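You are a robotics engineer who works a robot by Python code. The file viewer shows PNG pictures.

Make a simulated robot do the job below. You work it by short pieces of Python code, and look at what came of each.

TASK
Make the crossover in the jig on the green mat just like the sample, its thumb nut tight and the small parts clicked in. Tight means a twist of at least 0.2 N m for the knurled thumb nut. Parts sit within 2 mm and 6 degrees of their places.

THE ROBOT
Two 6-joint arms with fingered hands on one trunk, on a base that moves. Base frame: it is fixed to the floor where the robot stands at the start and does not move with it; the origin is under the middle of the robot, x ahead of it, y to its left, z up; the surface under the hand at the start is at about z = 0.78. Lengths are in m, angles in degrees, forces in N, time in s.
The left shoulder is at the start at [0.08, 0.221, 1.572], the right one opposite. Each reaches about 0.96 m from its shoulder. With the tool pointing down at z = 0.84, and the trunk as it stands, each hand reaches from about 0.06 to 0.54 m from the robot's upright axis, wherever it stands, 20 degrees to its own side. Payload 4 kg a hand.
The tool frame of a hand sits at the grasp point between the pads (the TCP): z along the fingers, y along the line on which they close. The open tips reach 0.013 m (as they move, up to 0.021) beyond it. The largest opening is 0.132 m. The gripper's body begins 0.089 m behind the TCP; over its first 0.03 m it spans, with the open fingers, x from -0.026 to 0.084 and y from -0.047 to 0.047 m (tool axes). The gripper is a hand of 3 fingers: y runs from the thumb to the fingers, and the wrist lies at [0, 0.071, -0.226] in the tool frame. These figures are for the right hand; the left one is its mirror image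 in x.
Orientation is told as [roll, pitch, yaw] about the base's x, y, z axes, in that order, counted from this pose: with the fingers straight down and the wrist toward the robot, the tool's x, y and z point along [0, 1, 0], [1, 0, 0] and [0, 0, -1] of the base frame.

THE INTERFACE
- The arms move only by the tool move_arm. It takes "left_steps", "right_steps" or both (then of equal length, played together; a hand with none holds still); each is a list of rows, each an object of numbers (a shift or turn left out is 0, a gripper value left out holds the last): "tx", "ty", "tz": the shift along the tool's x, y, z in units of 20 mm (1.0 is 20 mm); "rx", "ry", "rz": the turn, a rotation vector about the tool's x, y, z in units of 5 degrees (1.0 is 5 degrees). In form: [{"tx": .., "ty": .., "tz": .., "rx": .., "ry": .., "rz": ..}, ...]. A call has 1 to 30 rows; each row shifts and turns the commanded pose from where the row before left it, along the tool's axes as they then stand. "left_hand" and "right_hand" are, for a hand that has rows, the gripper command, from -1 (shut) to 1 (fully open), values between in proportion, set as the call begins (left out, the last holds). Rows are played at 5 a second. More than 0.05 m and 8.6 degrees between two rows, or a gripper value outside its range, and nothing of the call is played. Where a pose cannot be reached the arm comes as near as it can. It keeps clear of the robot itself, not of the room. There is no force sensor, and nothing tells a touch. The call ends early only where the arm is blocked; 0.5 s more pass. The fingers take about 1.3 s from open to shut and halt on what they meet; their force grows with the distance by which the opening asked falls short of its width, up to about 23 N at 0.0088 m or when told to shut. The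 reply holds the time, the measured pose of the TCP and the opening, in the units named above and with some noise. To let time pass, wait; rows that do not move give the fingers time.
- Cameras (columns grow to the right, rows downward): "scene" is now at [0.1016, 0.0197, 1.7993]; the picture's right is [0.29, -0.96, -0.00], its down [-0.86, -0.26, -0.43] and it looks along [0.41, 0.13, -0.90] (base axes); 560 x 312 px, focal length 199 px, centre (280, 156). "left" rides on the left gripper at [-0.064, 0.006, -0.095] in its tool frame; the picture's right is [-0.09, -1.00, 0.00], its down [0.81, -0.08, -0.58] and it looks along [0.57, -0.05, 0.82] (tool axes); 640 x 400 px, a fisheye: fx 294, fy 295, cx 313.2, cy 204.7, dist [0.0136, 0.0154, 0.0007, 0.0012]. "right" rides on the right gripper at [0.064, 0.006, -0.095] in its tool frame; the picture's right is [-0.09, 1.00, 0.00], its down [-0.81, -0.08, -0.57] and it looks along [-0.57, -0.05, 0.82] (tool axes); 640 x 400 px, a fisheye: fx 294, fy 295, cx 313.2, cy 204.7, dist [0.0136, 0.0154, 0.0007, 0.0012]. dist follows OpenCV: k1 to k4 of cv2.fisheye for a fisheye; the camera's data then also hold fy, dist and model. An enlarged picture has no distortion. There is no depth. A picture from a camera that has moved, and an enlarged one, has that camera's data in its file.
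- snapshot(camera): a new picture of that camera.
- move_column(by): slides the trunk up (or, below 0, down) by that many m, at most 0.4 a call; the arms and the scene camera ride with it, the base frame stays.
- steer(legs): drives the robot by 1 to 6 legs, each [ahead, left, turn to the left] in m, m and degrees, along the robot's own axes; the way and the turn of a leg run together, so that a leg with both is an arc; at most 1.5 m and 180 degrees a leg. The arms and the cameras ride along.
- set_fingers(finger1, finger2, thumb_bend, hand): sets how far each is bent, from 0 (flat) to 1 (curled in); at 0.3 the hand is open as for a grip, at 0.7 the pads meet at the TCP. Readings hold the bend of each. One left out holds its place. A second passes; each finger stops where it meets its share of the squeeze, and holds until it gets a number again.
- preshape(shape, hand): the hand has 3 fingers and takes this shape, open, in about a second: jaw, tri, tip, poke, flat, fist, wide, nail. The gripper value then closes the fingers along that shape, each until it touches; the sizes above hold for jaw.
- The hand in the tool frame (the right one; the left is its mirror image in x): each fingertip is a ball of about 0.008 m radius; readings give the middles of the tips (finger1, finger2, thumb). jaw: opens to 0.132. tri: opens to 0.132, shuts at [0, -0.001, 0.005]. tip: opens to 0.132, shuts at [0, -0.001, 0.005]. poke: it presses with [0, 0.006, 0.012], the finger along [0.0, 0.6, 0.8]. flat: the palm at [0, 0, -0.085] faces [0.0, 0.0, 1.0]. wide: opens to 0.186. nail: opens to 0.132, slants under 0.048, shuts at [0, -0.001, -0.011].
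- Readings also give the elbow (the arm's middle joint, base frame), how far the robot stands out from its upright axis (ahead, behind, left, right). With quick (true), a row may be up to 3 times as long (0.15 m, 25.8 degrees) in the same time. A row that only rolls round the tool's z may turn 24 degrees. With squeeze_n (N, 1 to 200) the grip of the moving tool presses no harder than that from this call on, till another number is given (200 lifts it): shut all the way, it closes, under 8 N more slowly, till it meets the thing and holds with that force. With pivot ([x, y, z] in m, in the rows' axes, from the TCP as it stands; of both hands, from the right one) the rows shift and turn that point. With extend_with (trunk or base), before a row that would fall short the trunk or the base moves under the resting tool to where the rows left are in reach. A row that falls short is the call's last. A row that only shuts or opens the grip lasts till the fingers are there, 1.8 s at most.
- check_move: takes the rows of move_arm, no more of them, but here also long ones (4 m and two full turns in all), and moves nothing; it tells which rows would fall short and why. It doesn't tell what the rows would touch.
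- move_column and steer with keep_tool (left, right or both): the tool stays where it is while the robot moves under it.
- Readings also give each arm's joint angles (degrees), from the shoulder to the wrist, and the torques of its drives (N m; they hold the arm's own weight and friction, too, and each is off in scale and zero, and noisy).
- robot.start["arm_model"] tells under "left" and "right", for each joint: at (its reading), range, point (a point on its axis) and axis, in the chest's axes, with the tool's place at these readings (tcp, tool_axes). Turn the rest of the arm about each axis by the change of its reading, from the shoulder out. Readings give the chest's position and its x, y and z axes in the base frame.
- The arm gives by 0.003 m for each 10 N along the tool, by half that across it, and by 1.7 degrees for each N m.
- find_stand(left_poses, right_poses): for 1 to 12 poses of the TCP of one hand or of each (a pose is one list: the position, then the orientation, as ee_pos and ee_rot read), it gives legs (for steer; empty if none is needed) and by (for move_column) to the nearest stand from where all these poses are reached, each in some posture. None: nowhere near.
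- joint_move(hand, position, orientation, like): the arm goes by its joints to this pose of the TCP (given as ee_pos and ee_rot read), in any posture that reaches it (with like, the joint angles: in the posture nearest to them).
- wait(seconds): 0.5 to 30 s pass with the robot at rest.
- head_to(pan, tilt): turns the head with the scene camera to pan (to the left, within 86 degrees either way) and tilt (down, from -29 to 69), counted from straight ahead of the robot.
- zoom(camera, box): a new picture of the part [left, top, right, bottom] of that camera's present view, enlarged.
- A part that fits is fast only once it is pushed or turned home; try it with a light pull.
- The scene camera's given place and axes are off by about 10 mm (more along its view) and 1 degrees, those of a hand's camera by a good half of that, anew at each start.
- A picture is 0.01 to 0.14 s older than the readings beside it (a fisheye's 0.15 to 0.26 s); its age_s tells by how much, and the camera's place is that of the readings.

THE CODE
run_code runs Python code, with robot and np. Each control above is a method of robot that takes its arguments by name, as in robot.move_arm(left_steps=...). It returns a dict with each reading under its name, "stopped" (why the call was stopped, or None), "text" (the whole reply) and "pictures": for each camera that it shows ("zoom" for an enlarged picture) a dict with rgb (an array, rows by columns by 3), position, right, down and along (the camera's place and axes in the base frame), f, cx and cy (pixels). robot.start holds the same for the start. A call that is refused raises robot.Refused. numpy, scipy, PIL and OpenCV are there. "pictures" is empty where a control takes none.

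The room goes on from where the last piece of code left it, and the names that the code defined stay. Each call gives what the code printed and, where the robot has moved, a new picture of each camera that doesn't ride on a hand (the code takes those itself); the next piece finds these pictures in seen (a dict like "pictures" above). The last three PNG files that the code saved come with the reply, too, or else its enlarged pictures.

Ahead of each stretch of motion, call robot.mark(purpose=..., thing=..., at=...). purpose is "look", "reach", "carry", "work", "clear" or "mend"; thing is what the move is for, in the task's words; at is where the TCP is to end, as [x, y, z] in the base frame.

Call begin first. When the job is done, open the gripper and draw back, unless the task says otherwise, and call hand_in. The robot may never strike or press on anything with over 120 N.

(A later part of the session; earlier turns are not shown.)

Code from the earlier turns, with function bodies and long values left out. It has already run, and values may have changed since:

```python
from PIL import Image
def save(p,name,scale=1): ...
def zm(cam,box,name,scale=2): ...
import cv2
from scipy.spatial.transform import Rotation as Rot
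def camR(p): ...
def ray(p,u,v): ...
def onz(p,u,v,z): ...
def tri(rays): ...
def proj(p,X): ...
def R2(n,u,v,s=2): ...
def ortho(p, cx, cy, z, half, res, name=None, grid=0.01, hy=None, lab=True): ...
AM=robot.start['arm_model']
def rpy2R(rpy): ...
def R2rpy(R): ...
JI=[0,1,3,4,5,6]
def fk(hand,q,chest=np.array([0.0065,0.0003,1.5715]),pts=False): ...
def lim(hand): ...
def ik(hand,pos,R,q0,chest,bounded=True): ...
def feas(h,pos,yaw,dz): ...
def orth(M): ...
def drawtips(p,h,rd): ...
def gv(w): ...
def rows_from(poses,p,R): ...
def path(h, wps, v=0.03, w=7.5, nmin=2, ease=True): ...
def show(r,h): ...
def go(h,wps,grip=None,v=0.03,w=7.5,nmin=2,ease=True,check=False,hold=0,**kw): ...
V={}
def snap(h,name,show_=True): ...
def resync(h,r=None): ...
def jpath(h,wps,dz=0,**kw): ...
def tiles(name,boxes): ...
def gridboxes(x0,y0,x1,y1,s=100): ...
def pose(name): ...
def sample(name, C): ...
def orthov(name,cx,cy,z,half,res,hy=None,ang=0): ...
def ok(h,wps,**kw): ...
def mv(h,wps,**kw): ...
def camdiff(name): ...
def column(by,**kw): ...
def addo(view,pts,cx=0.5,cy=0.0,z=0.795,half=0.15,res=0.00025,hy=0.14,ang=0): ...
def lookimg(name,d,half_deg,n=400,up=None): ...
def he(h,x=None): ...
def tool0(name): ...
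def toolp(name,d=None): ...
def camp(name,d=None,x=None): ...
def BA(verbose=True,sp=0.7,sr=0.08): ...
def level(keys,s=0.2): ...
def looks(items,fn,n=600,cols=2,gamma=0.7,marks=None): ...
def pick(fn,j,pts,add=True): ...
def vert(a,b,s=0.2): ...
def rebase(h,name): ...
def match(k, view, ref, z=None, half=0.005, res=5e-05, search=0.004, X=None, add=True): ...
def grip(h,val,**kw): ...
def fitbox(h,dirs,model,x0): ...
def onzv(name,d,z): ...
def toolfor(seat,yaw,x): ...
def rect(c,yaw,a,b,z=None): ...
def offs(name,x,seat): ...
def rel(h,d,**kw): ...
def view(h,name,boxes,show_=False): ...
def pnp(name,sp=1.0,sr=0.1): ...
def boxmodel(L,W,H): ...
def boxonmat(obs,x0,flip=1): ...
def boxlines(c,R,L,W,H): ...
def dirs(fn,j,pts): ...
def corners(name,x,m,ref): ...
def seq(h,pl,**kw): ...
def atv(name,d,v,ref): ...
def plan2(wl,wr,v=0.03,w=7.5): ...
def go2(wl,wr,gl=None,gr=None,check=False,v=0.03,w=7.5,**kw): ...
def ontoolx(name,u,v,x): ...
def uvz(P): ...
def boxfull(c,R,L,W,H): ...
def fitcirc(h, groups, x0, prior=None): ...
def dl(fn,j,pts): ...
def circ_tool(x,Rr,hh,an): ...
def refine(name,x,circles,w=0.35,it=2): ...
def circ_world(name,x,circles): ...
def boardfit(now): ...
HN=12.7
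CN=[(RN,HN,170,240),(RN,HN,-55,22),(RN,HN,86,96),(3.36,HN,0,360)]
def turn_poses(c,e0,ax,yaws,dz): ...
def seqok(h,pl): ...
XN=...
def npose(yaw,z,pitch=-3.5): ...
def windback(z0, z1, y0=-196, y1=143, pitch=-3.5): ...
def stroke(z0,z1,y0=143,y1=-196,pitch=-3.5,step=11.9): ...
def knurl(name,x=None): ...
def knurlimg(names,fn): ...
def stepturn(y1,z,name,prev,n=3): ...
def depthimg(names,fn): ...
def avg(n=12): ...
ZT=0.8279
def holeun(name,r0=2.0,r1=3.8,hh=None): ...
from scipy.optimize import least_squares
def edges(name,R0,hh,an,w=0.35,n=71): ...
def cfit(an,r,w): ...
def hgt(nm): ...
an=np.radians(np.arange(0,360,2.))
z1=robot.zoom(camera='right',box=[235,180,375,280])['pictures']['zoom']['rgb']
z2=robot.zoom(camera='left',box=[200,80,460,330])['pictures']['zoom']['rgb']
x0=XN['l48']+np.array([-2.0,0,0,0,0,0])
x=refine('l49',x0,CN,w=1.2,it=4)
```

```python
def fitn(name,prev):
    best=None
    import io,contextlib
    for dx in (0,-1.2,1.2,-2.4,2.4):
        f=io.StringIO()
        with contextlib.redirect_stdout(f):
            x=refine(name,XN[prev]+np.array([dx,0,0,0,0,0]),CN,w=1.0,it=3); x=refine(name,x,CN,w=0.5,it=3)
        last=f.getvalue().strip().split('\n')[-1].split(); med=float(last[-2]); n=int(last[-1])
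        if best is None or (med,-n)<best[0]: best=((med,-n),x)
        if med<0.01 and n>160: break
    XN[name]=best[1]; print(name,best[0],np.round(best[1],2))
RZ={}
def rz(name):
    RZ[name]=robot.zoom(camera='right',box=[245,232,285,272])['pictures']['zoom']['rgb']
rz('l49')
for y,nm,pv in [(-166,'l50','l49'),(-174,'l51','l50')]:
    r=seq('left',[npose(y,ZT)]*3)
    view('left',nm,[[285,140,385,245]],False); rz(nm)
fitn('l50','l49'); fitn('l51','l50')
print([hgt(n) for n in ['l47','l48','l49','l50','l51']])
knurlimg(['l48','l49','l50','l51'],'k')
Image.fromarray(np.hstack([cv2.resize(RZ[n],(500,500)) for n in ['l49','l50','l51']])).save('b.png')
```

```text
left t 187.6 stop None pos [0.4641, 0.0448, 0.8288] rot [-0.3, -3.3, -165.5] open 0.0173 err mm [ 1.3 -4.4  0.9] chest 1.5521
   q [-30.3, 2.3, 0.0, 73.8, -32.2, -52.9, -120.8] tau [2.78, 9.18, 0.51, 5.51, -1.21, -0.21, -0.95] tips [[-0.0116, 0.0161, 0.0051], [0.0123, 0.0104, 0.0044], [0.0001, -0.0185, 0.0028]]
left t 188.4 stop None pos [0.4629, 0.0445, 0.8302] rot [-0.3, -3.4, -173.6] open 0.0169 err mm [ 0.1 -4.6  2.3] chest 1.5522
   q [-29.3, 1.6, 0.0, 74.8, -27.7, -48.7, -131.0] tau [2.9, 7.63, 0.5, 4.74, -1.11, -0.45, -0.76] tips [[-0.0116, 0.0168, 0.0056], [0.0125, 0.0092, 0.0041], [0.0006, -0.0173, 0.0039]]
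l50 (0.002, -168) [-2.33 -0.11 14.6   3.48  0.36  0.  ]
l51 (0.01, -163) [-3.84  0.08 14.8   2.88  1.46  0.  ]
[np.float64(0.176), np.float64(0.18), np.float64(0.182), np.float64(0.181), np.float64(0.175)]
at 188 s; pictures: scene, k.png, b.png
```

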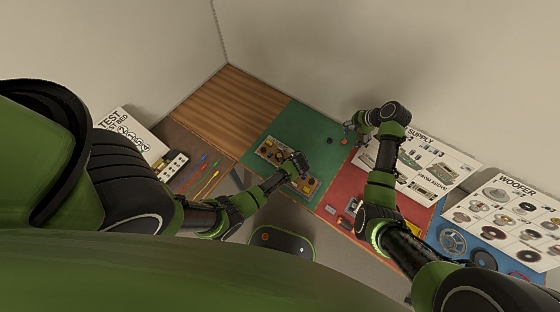

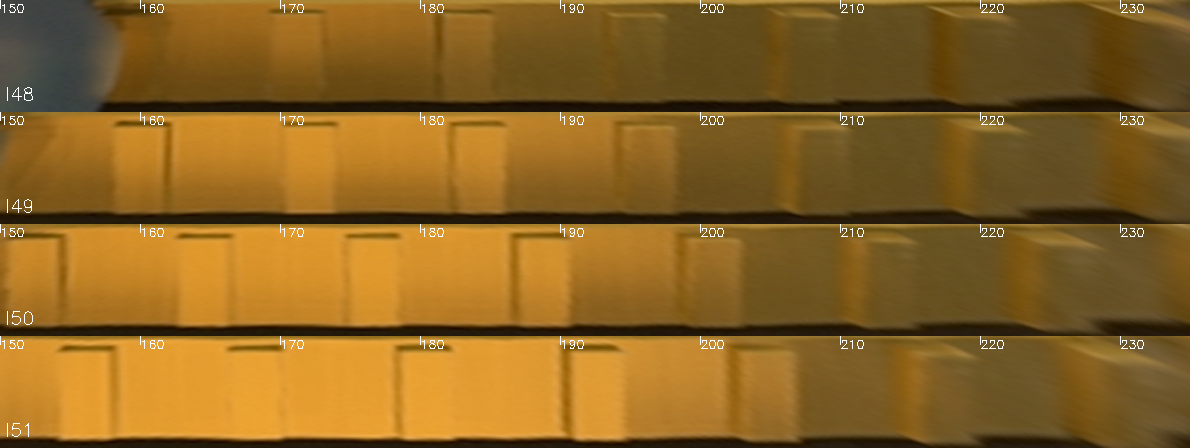

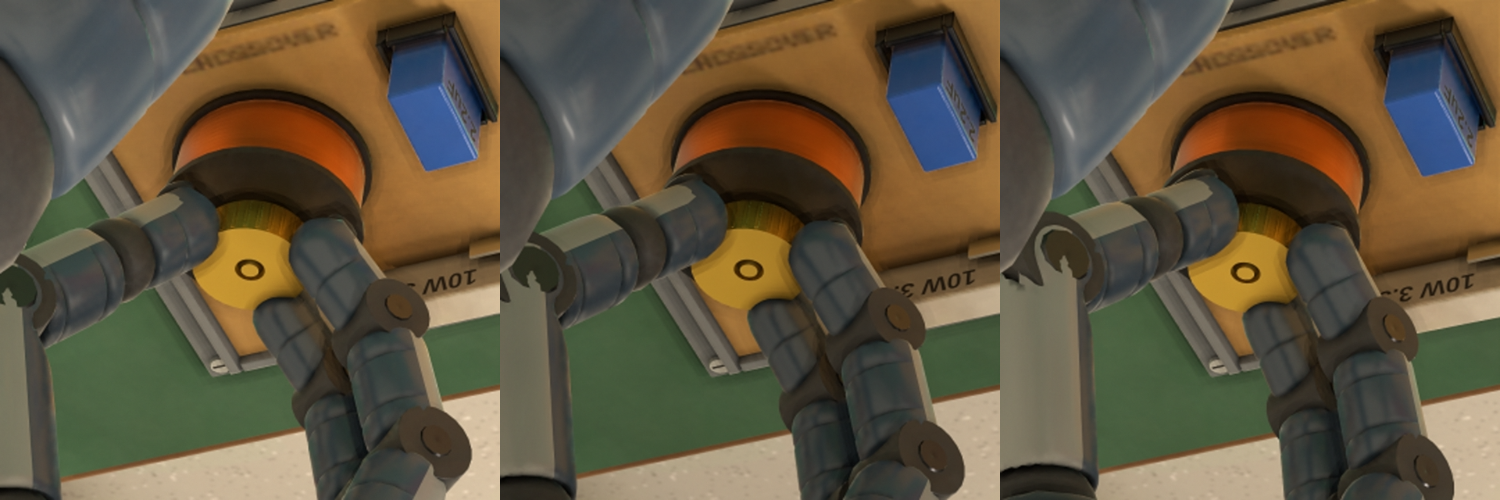

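```python
def frames(q):
    m=AM['left']; R=np.eye(3); t=np.zeros(3); A=[];P=[];Rs=[];ts=[]
    for k,j in enumerate(JI):
        a=np.array(m['axis'][j]);a=a/np.linalg.norm(a);p=np.array(m['point'][j])
        P.append(R@p+t); A.append(R@a)
        Rj=Rot.from_rotvec(a*np.radians(q[k]-m['at'][j])).as_matrix()
        t=t+R@(p-Rj@p); R=R@Rj; Rs.append(R.copy()); ts.append(t.copy())
    return np.array(A),np.array(P),Rs,ts,R@np.array(m['tcp'])+t,R@np.array(m['tool_axes']).T
def Yg(q):
    A,P,Rs,ts,_,_=frames(q); Y=np.zeros((6,6*4+6)); g=np.array([0,0,9.81]); m=AM['left']
    for l in range(6):
        p0=np.array(m['point'][JI[l]]); c0=Rs[l]@p0+ts[l]
        for j in range(l+1):
            Y[j,4*l]=A[j]@np.cross(c0-P[j],g)
            for c in range(3): Y[j,4*l+1+c]=A[j]@np.cross(Rs[l][:,c],g)*0.1
    Y[:,24:]=np.eye(6)
    return Y
import re
names=[k for k in V if re.match(r'l\d',k) and 'left_joint torques' in V[k]['rd']]
free=[];seen_t=set()
for k in names:
    rd=V[k]['rd']; n=int(re.match(r'l(\d+)',k).group(1))
    if rd['time'] in seen_t: continue
    if (n<=33 or k in('l38','l40','l41','l47o','l47')): free.append(k); seen_t.add(rd['time'])
Q=np.array([np.array(V[k]['rd']['left_joint angles'])[JI] for k in free]); T=np.array([np.array(V[k]['rd']['left_joint torques'])[JI] for k in free])
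sig=np.array([0.4,0.8,0.5,0.2,0.2,0.06])
YY=np.vstack([Yg(q)/sig[:,None] for q in Q]); b=(T/sig).ravel()
reg=np.r_[np.full(24,0.3),np.full(6,1.5)]
th=least_squares(lambda x:np.r_[YY@x-b,reg*x],np.zeros(30),loss='soft_l1').x
Rz=T-np.array([Yg(q)@th for q in Q]); sg=1.48*np.median(np.abs(Rz),0); print(len(free),'resid sd',np.round(Rz.std(0),2),np.round(sg,2))
sg=np.maximum(Rz.std(0),0.05)
for k in ['l27','l30','l32','l35','l36','l37','l40','l41','l42','l43','l44','l45','l46','l47','l48','l49','l50','l51']:
    rd=V[k]['rd']; q=np.array(rd['left_joint angles'])[JI]; d=np.array(rd['left_joint torques'])[JI]-Yg(q)@th
    A,P,_,_,tcp,Rt=frames(q); c=tcp+Rt@np.array([0,0,0.004])
    J=np.c_[np.cross(A,c-P),A]   # tau = J @ [F,M] exerted by the hand
    pr=np.array([6,6,6,0.1,0.1,1.0]); H=(J/sg[:,None]).T@(J/sg[:,None])+np.diag(1/pr**2)
    w=np.linalg.solve(H,(J/sg[:,None]).T@(d/sg)); C=np.linalg.inv(H)
    print(k,'d',np.round(d,2),'F tool',np.round(Rt.T@w[:3],1),'twist cw',round(-w[5],2),'+-',round(C[5,5]**.5,2))
```

```text
41 resid sd [0.43 1.04 0.92 0.18 0.14 0.07] [0.44 0.77 0.43 0.1  0.12 0.07]
l27 d [ 0.08 -1.01 -0.31  0.37 -0.01  0.12] F tool [ 0.7 -0.2  1.6] twist cw -0.06 +- 0.11
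l30 d [-0.41  1.66  0.91  0.31  0.12  0.06] F tool [ 1.1  0.5 -2.8] twist cw 0.05 +- 0.11
l32 d [-0.66  0.28  1.21 -0.11 -0.05  0.03] F tool [ 0.5  1.3 -3. ] twist cw 0.02 +- 0.11
l35 d [-0.3  -1.2  -0.68  0.   -0.8  -0.32] F tool [-3.4  1.5 -2.6] twist cw -0.0 +- 0.09
l36 d [ 0.75 -1.16 -0.57 -0.13 -0.9  -0.34] F tool [-3.5  2.3 -2.4] twist cw -0.01 +- 0.09
l37 d [ 1.16 -0.46  0.84 -0.35 -0.34 -0.24] F tool [-2.5  1.7 -2.7] twist cw 0.01 +- 0.11
l40 d [ 0.15 -0.15  0.1   0.04  0.01 -0.02] F tool [0.  0.  0.2] twist cw 0.01 +- 0.11
l41 d [-0.33  0.88  0.8  -0.1  -0.16  0.07] F tool [-0.2  0.2 -2.5] twist cw -0.06 +- 0.1
l42 d [ 0.12  0.66  1.06 -0.07 -0.12 -0.05] F tool [-0.2 -0.  -2.3] twist cw 0.03 +- 0.09
l43 d [ 0.76  1.37  0.98 -0.22 -0.28 -0.08] F tool [-0.9 -0.6 -3.6] twist cw -0.03 +- 0.09
l44 d [ 0.16  1.25  1.41 -0.39 -0.07 -0.13] F tool [-0.9  0.1 -4.1] twist cw 0.05 +- 0.09
l45 d [ 0.44  0.27  0.74 -0.05  0.04 -0.17] F tool [-0.7 -0.1 -1.2] twist cw 0.13 +- 0.1
l46 d [-0.47  1.23  2.06  0.02  0.33 -0.18] F tool [ 0.5  0.  -3.6] twist cw 0.29 +- 0.11
l47 d [ 0.4   0.55 -0.02 -0.2  -0.04  0.02] F tool [ 0.1 -0.8 -0.6] twist cw -0.02 +- 0.09
l48 d [-0.19  0.54  1.4   0.12  0.38 -0.26] F tool [ 0.6  0.3 -1.1] twist cw 0.38 +- 0.09
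l49 d [ 0.86 -1.58  0.28 -0.16 -0.46 -0.37] F tool [-2.7  0.5 -1.1] twist cw 0.14 +- 0.09
l50 d [ 2.55 -1.03 -0.21 -1.17 -0.57 -0.79] F tool [-5.6 -2.5 -0.9] twist cw 0.32 +- 0.09
l51 d [ 2.67 -2.44 -1.06 -1.14 -0.89 -0.6 ] F tool [-6.3 -1.2  0.7] twist cw 0.01 +- 0.1
at 188 s; pictures: none, as the robot has not moved
```

```python
p0,e0=npose(-174,ZT)
end=np.array([0.44,0.12,0.97])
robot.mark(purpose='clear',thing='knurled thumb nut',at=[float(v) for v in end])
pl=[(p0,e0),(p0+[0,0,0.001],e0),(p0+[0,0,0.002],e0)]
zs=[0.008,0.02,0.038,0.06,0.083,0.104,0.121,0.133,0.140,0.1421]
fs=[0,0,0.02,0.10,0.25,0.45,0.66,0.84,0.96,1.0]
for z,f in zip(zs,fs):
    p=p0+np.r_[(end[:2]-p0[:2])*f,z]; pl.append((p,e0*(1-f)+np.array([0,0,-174])*f))
assert seqok('left',pl)
r=seq('left',pl,left_hand=gv(0.048))
print(r['text'])
robot.zoom(camera='right',box=[235,180,375,280])
robot.zoom(camera='left',box=[170,60,470,300])
```

```text
left t 192.5 stop None pos [0.4411, 0.1174, 0.9711] rot [-0.4, -0.3, -173.8] open 0.0475 err mm [ 1.1 -2.6  1.1] chest 1.5512
   q [-21.2, -10.8, 0.0, 110.9, -19.3, -65.1, -150.1] tau [-0.57, 6.81, 0.54, 6.69, -0.08, 0.39, -0.11] tips [[-0.0119, 0.0317, 0.0049], [0.0116, 0.0325, 0.0056], [-0.0001, -0.0322, 0.004]]
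time: 192.5
left_ee_pos: [0.4411, 0.1174, 0.9711]
left_ee_rot: [-0.4, -0.3, -173.8]
left_opening: 0.0475
left_shape: jaw
left_bend: [0.55, 0.56, 0.56]
left_fingertips: [[-0.0119, 0.0317, 0.0049], [0.0116, 0.0325, 0.0056], [-0.0001, -0.0322, 0.004]]
left_joint angles: [-21.2, -10.8, 0.0, 110.9, -19.3, -65.1, -150.1]
left_joint torques: [-0.57, 6.81, 0.54, 6.69, -0.08, 0.39, -0.11]
left_elbow: [0.0522, 0.2334, 1.1773]
right_ee_pos: [0.6113, -0.1514, 1.0303]
right_ee_rot: [-0.3, 0.0, -119.8]
right_opening: 0.0487
right_shape: jaw
right_bend: [0.56, 0.56, 0.55]
right_fingertips: [[0.0114, 0.032, 0.0053], [-0.0113, 0.0321, 0.0056], [0.0002, -0.0345, 0.0041]]
right_joint angles: [-0.9, 18.3, 0.0, 86.3, 34.1, -83.0, 123.1]
right_joint torques: [0.32, 12.95, -0.41, 10.29, 0.54, 0.07, -0.13]
right_elbow: [0.2352, -0.2215, 1.2062]
left joints allow a turn about the tool's z of: [10.0, -80.0]
trunk travel left (down, up): [-0.807, 0.033]
robot x, y, heading: [-0.0013, 0.0035, -0.2]
stands out: [0.691, 0.29, 0.313, 0.294]
chest position: [0.0033, -0.0005, 1.5512]
chest axes: [[1.0, 0.0, -0.0021], [0.0, 1.0, 0.0001], [0.0021, -0.0001, 1.0]]
head pan, tilt: [17.0, 64.5]
at 192 s; pictures: scene, 699_zoom.png, 700_zoom.png
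```

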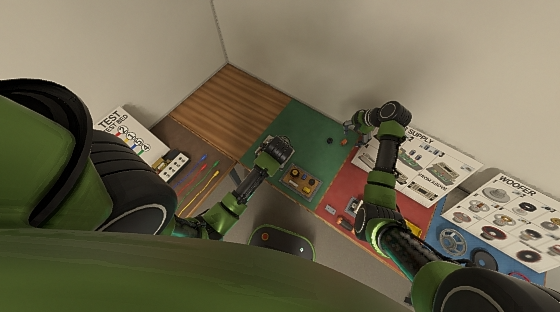

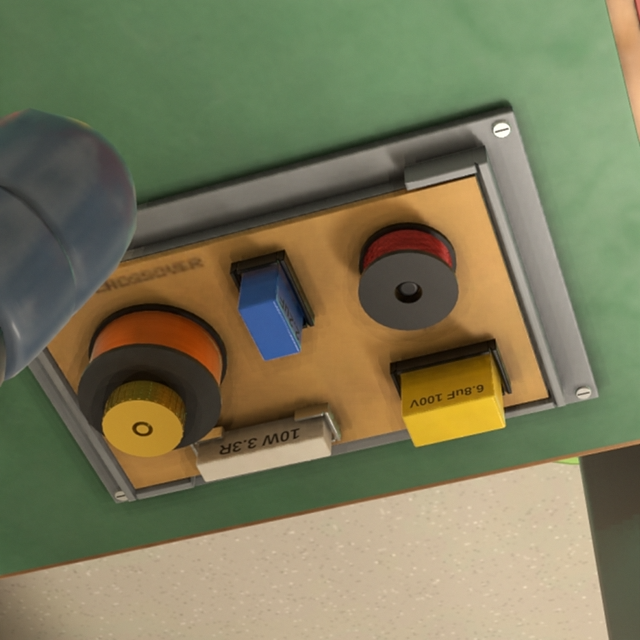

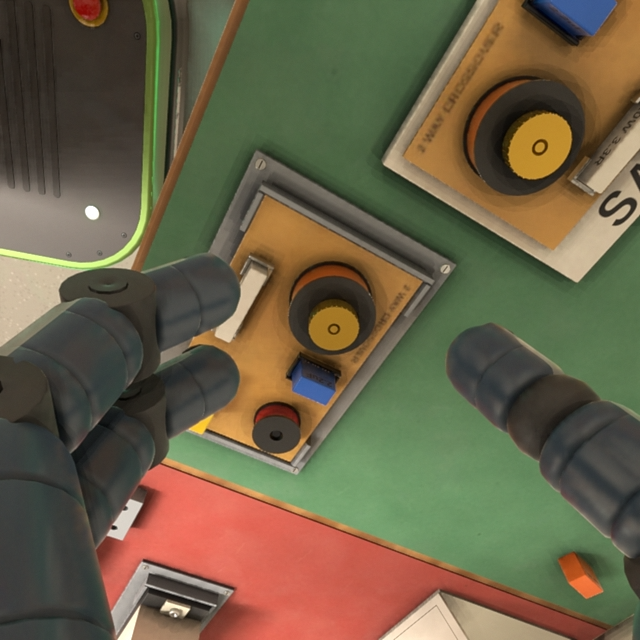

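```python
def Z(c,b,s=560): return cv2.resize(robot.zoom(camera=c,box=b)['pictures']['zoom']['rgb'],(s,s),interpolation=cv2.INTER_AREA)
full=robot.snapshot(camera='left')['pictures']['left']['rgb']
Image.fromarray(cv2.resize(full,None,fx=1.6,fy=1.6,interpolation=cv2.INTER_CUBIC)).save('f.png')
Image.fromarray(np.hstack([Z('left',[265,130,375,240]),Z('left',[360,0,520,160]),Z('right',[250,215,315,280])])).save('g.png')
Image.fromarray(np.hstack([Z('right',[280,200,355,275]),Z('scene',[235,95,365,225]),Z('right',[150,40,450,340])])).save('h.png')
```

```text
at 192 s; pictures: f.png, g.png, h.png
```

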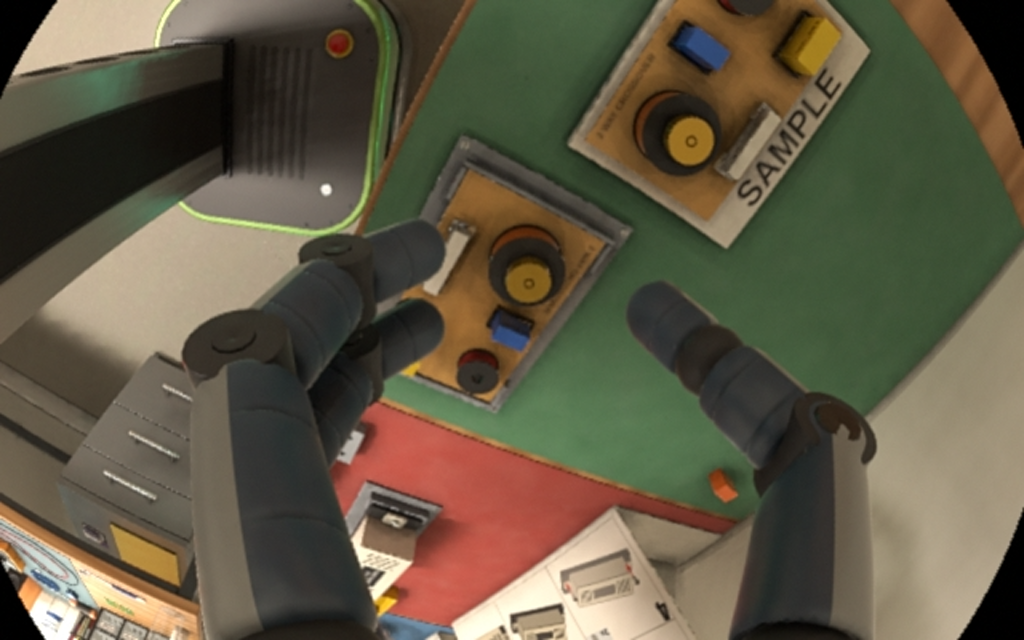

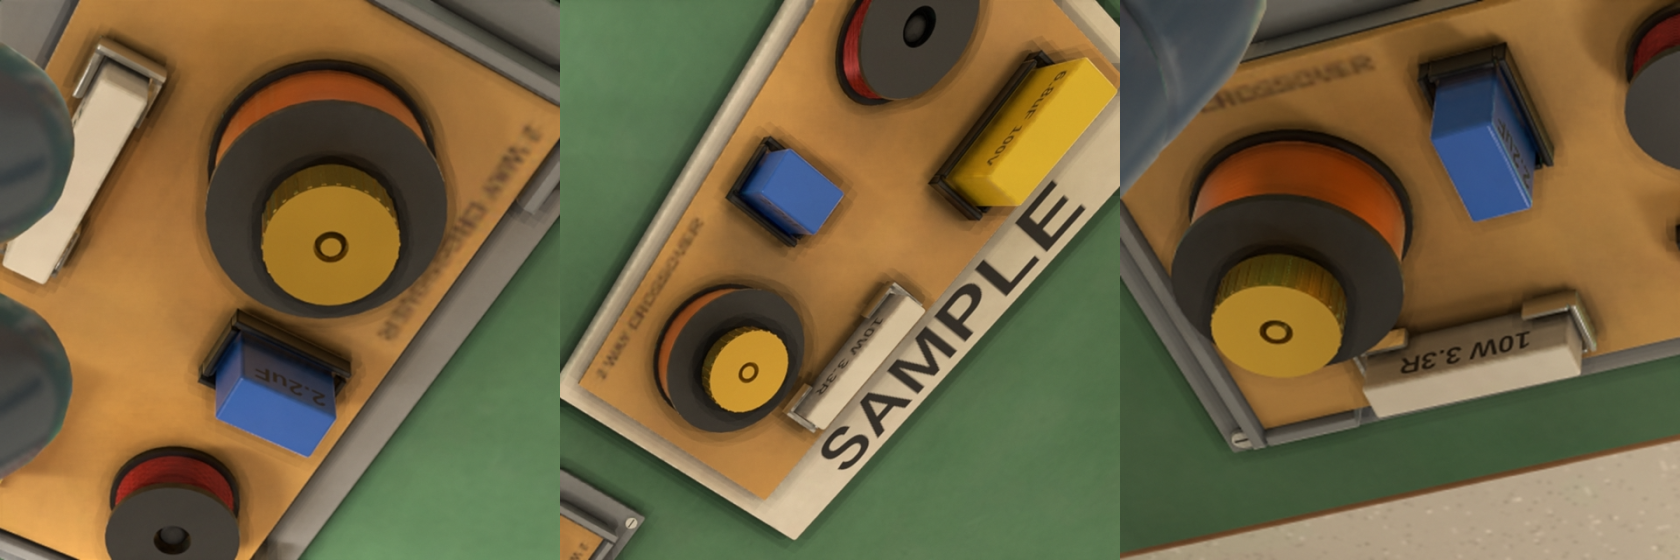

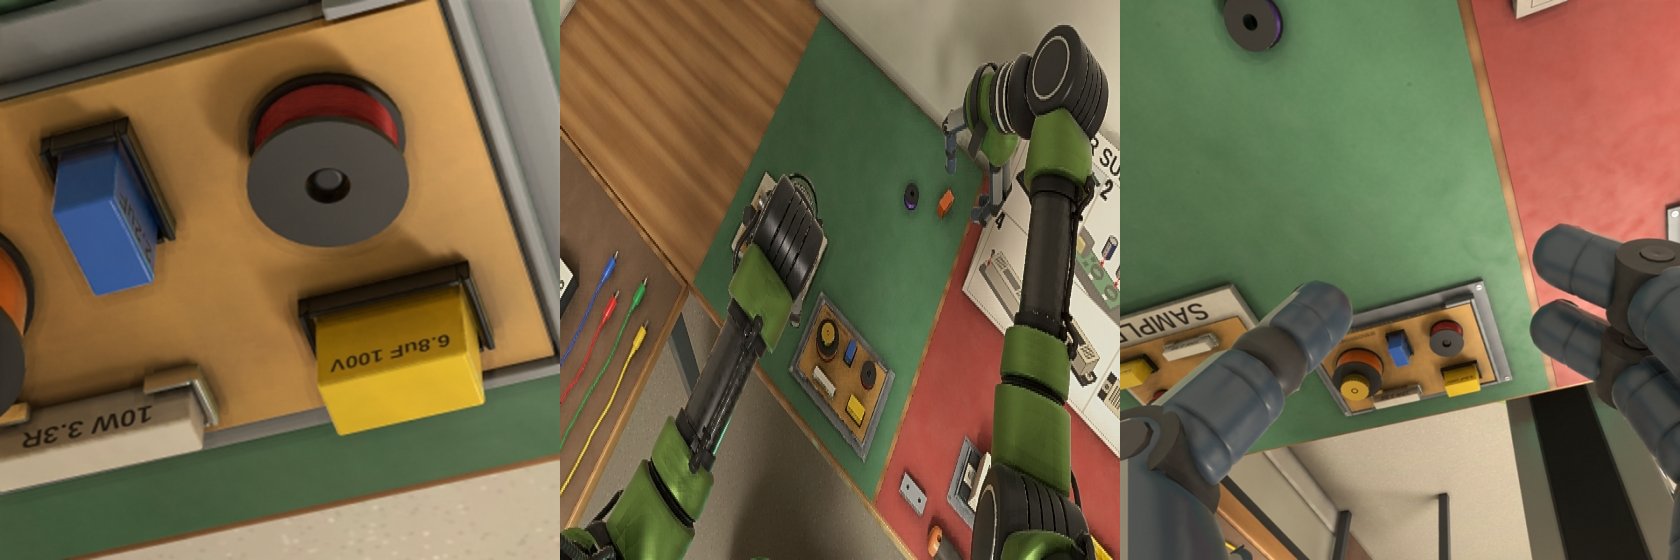

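Request:
hand_in()

```text
Handed in.
```

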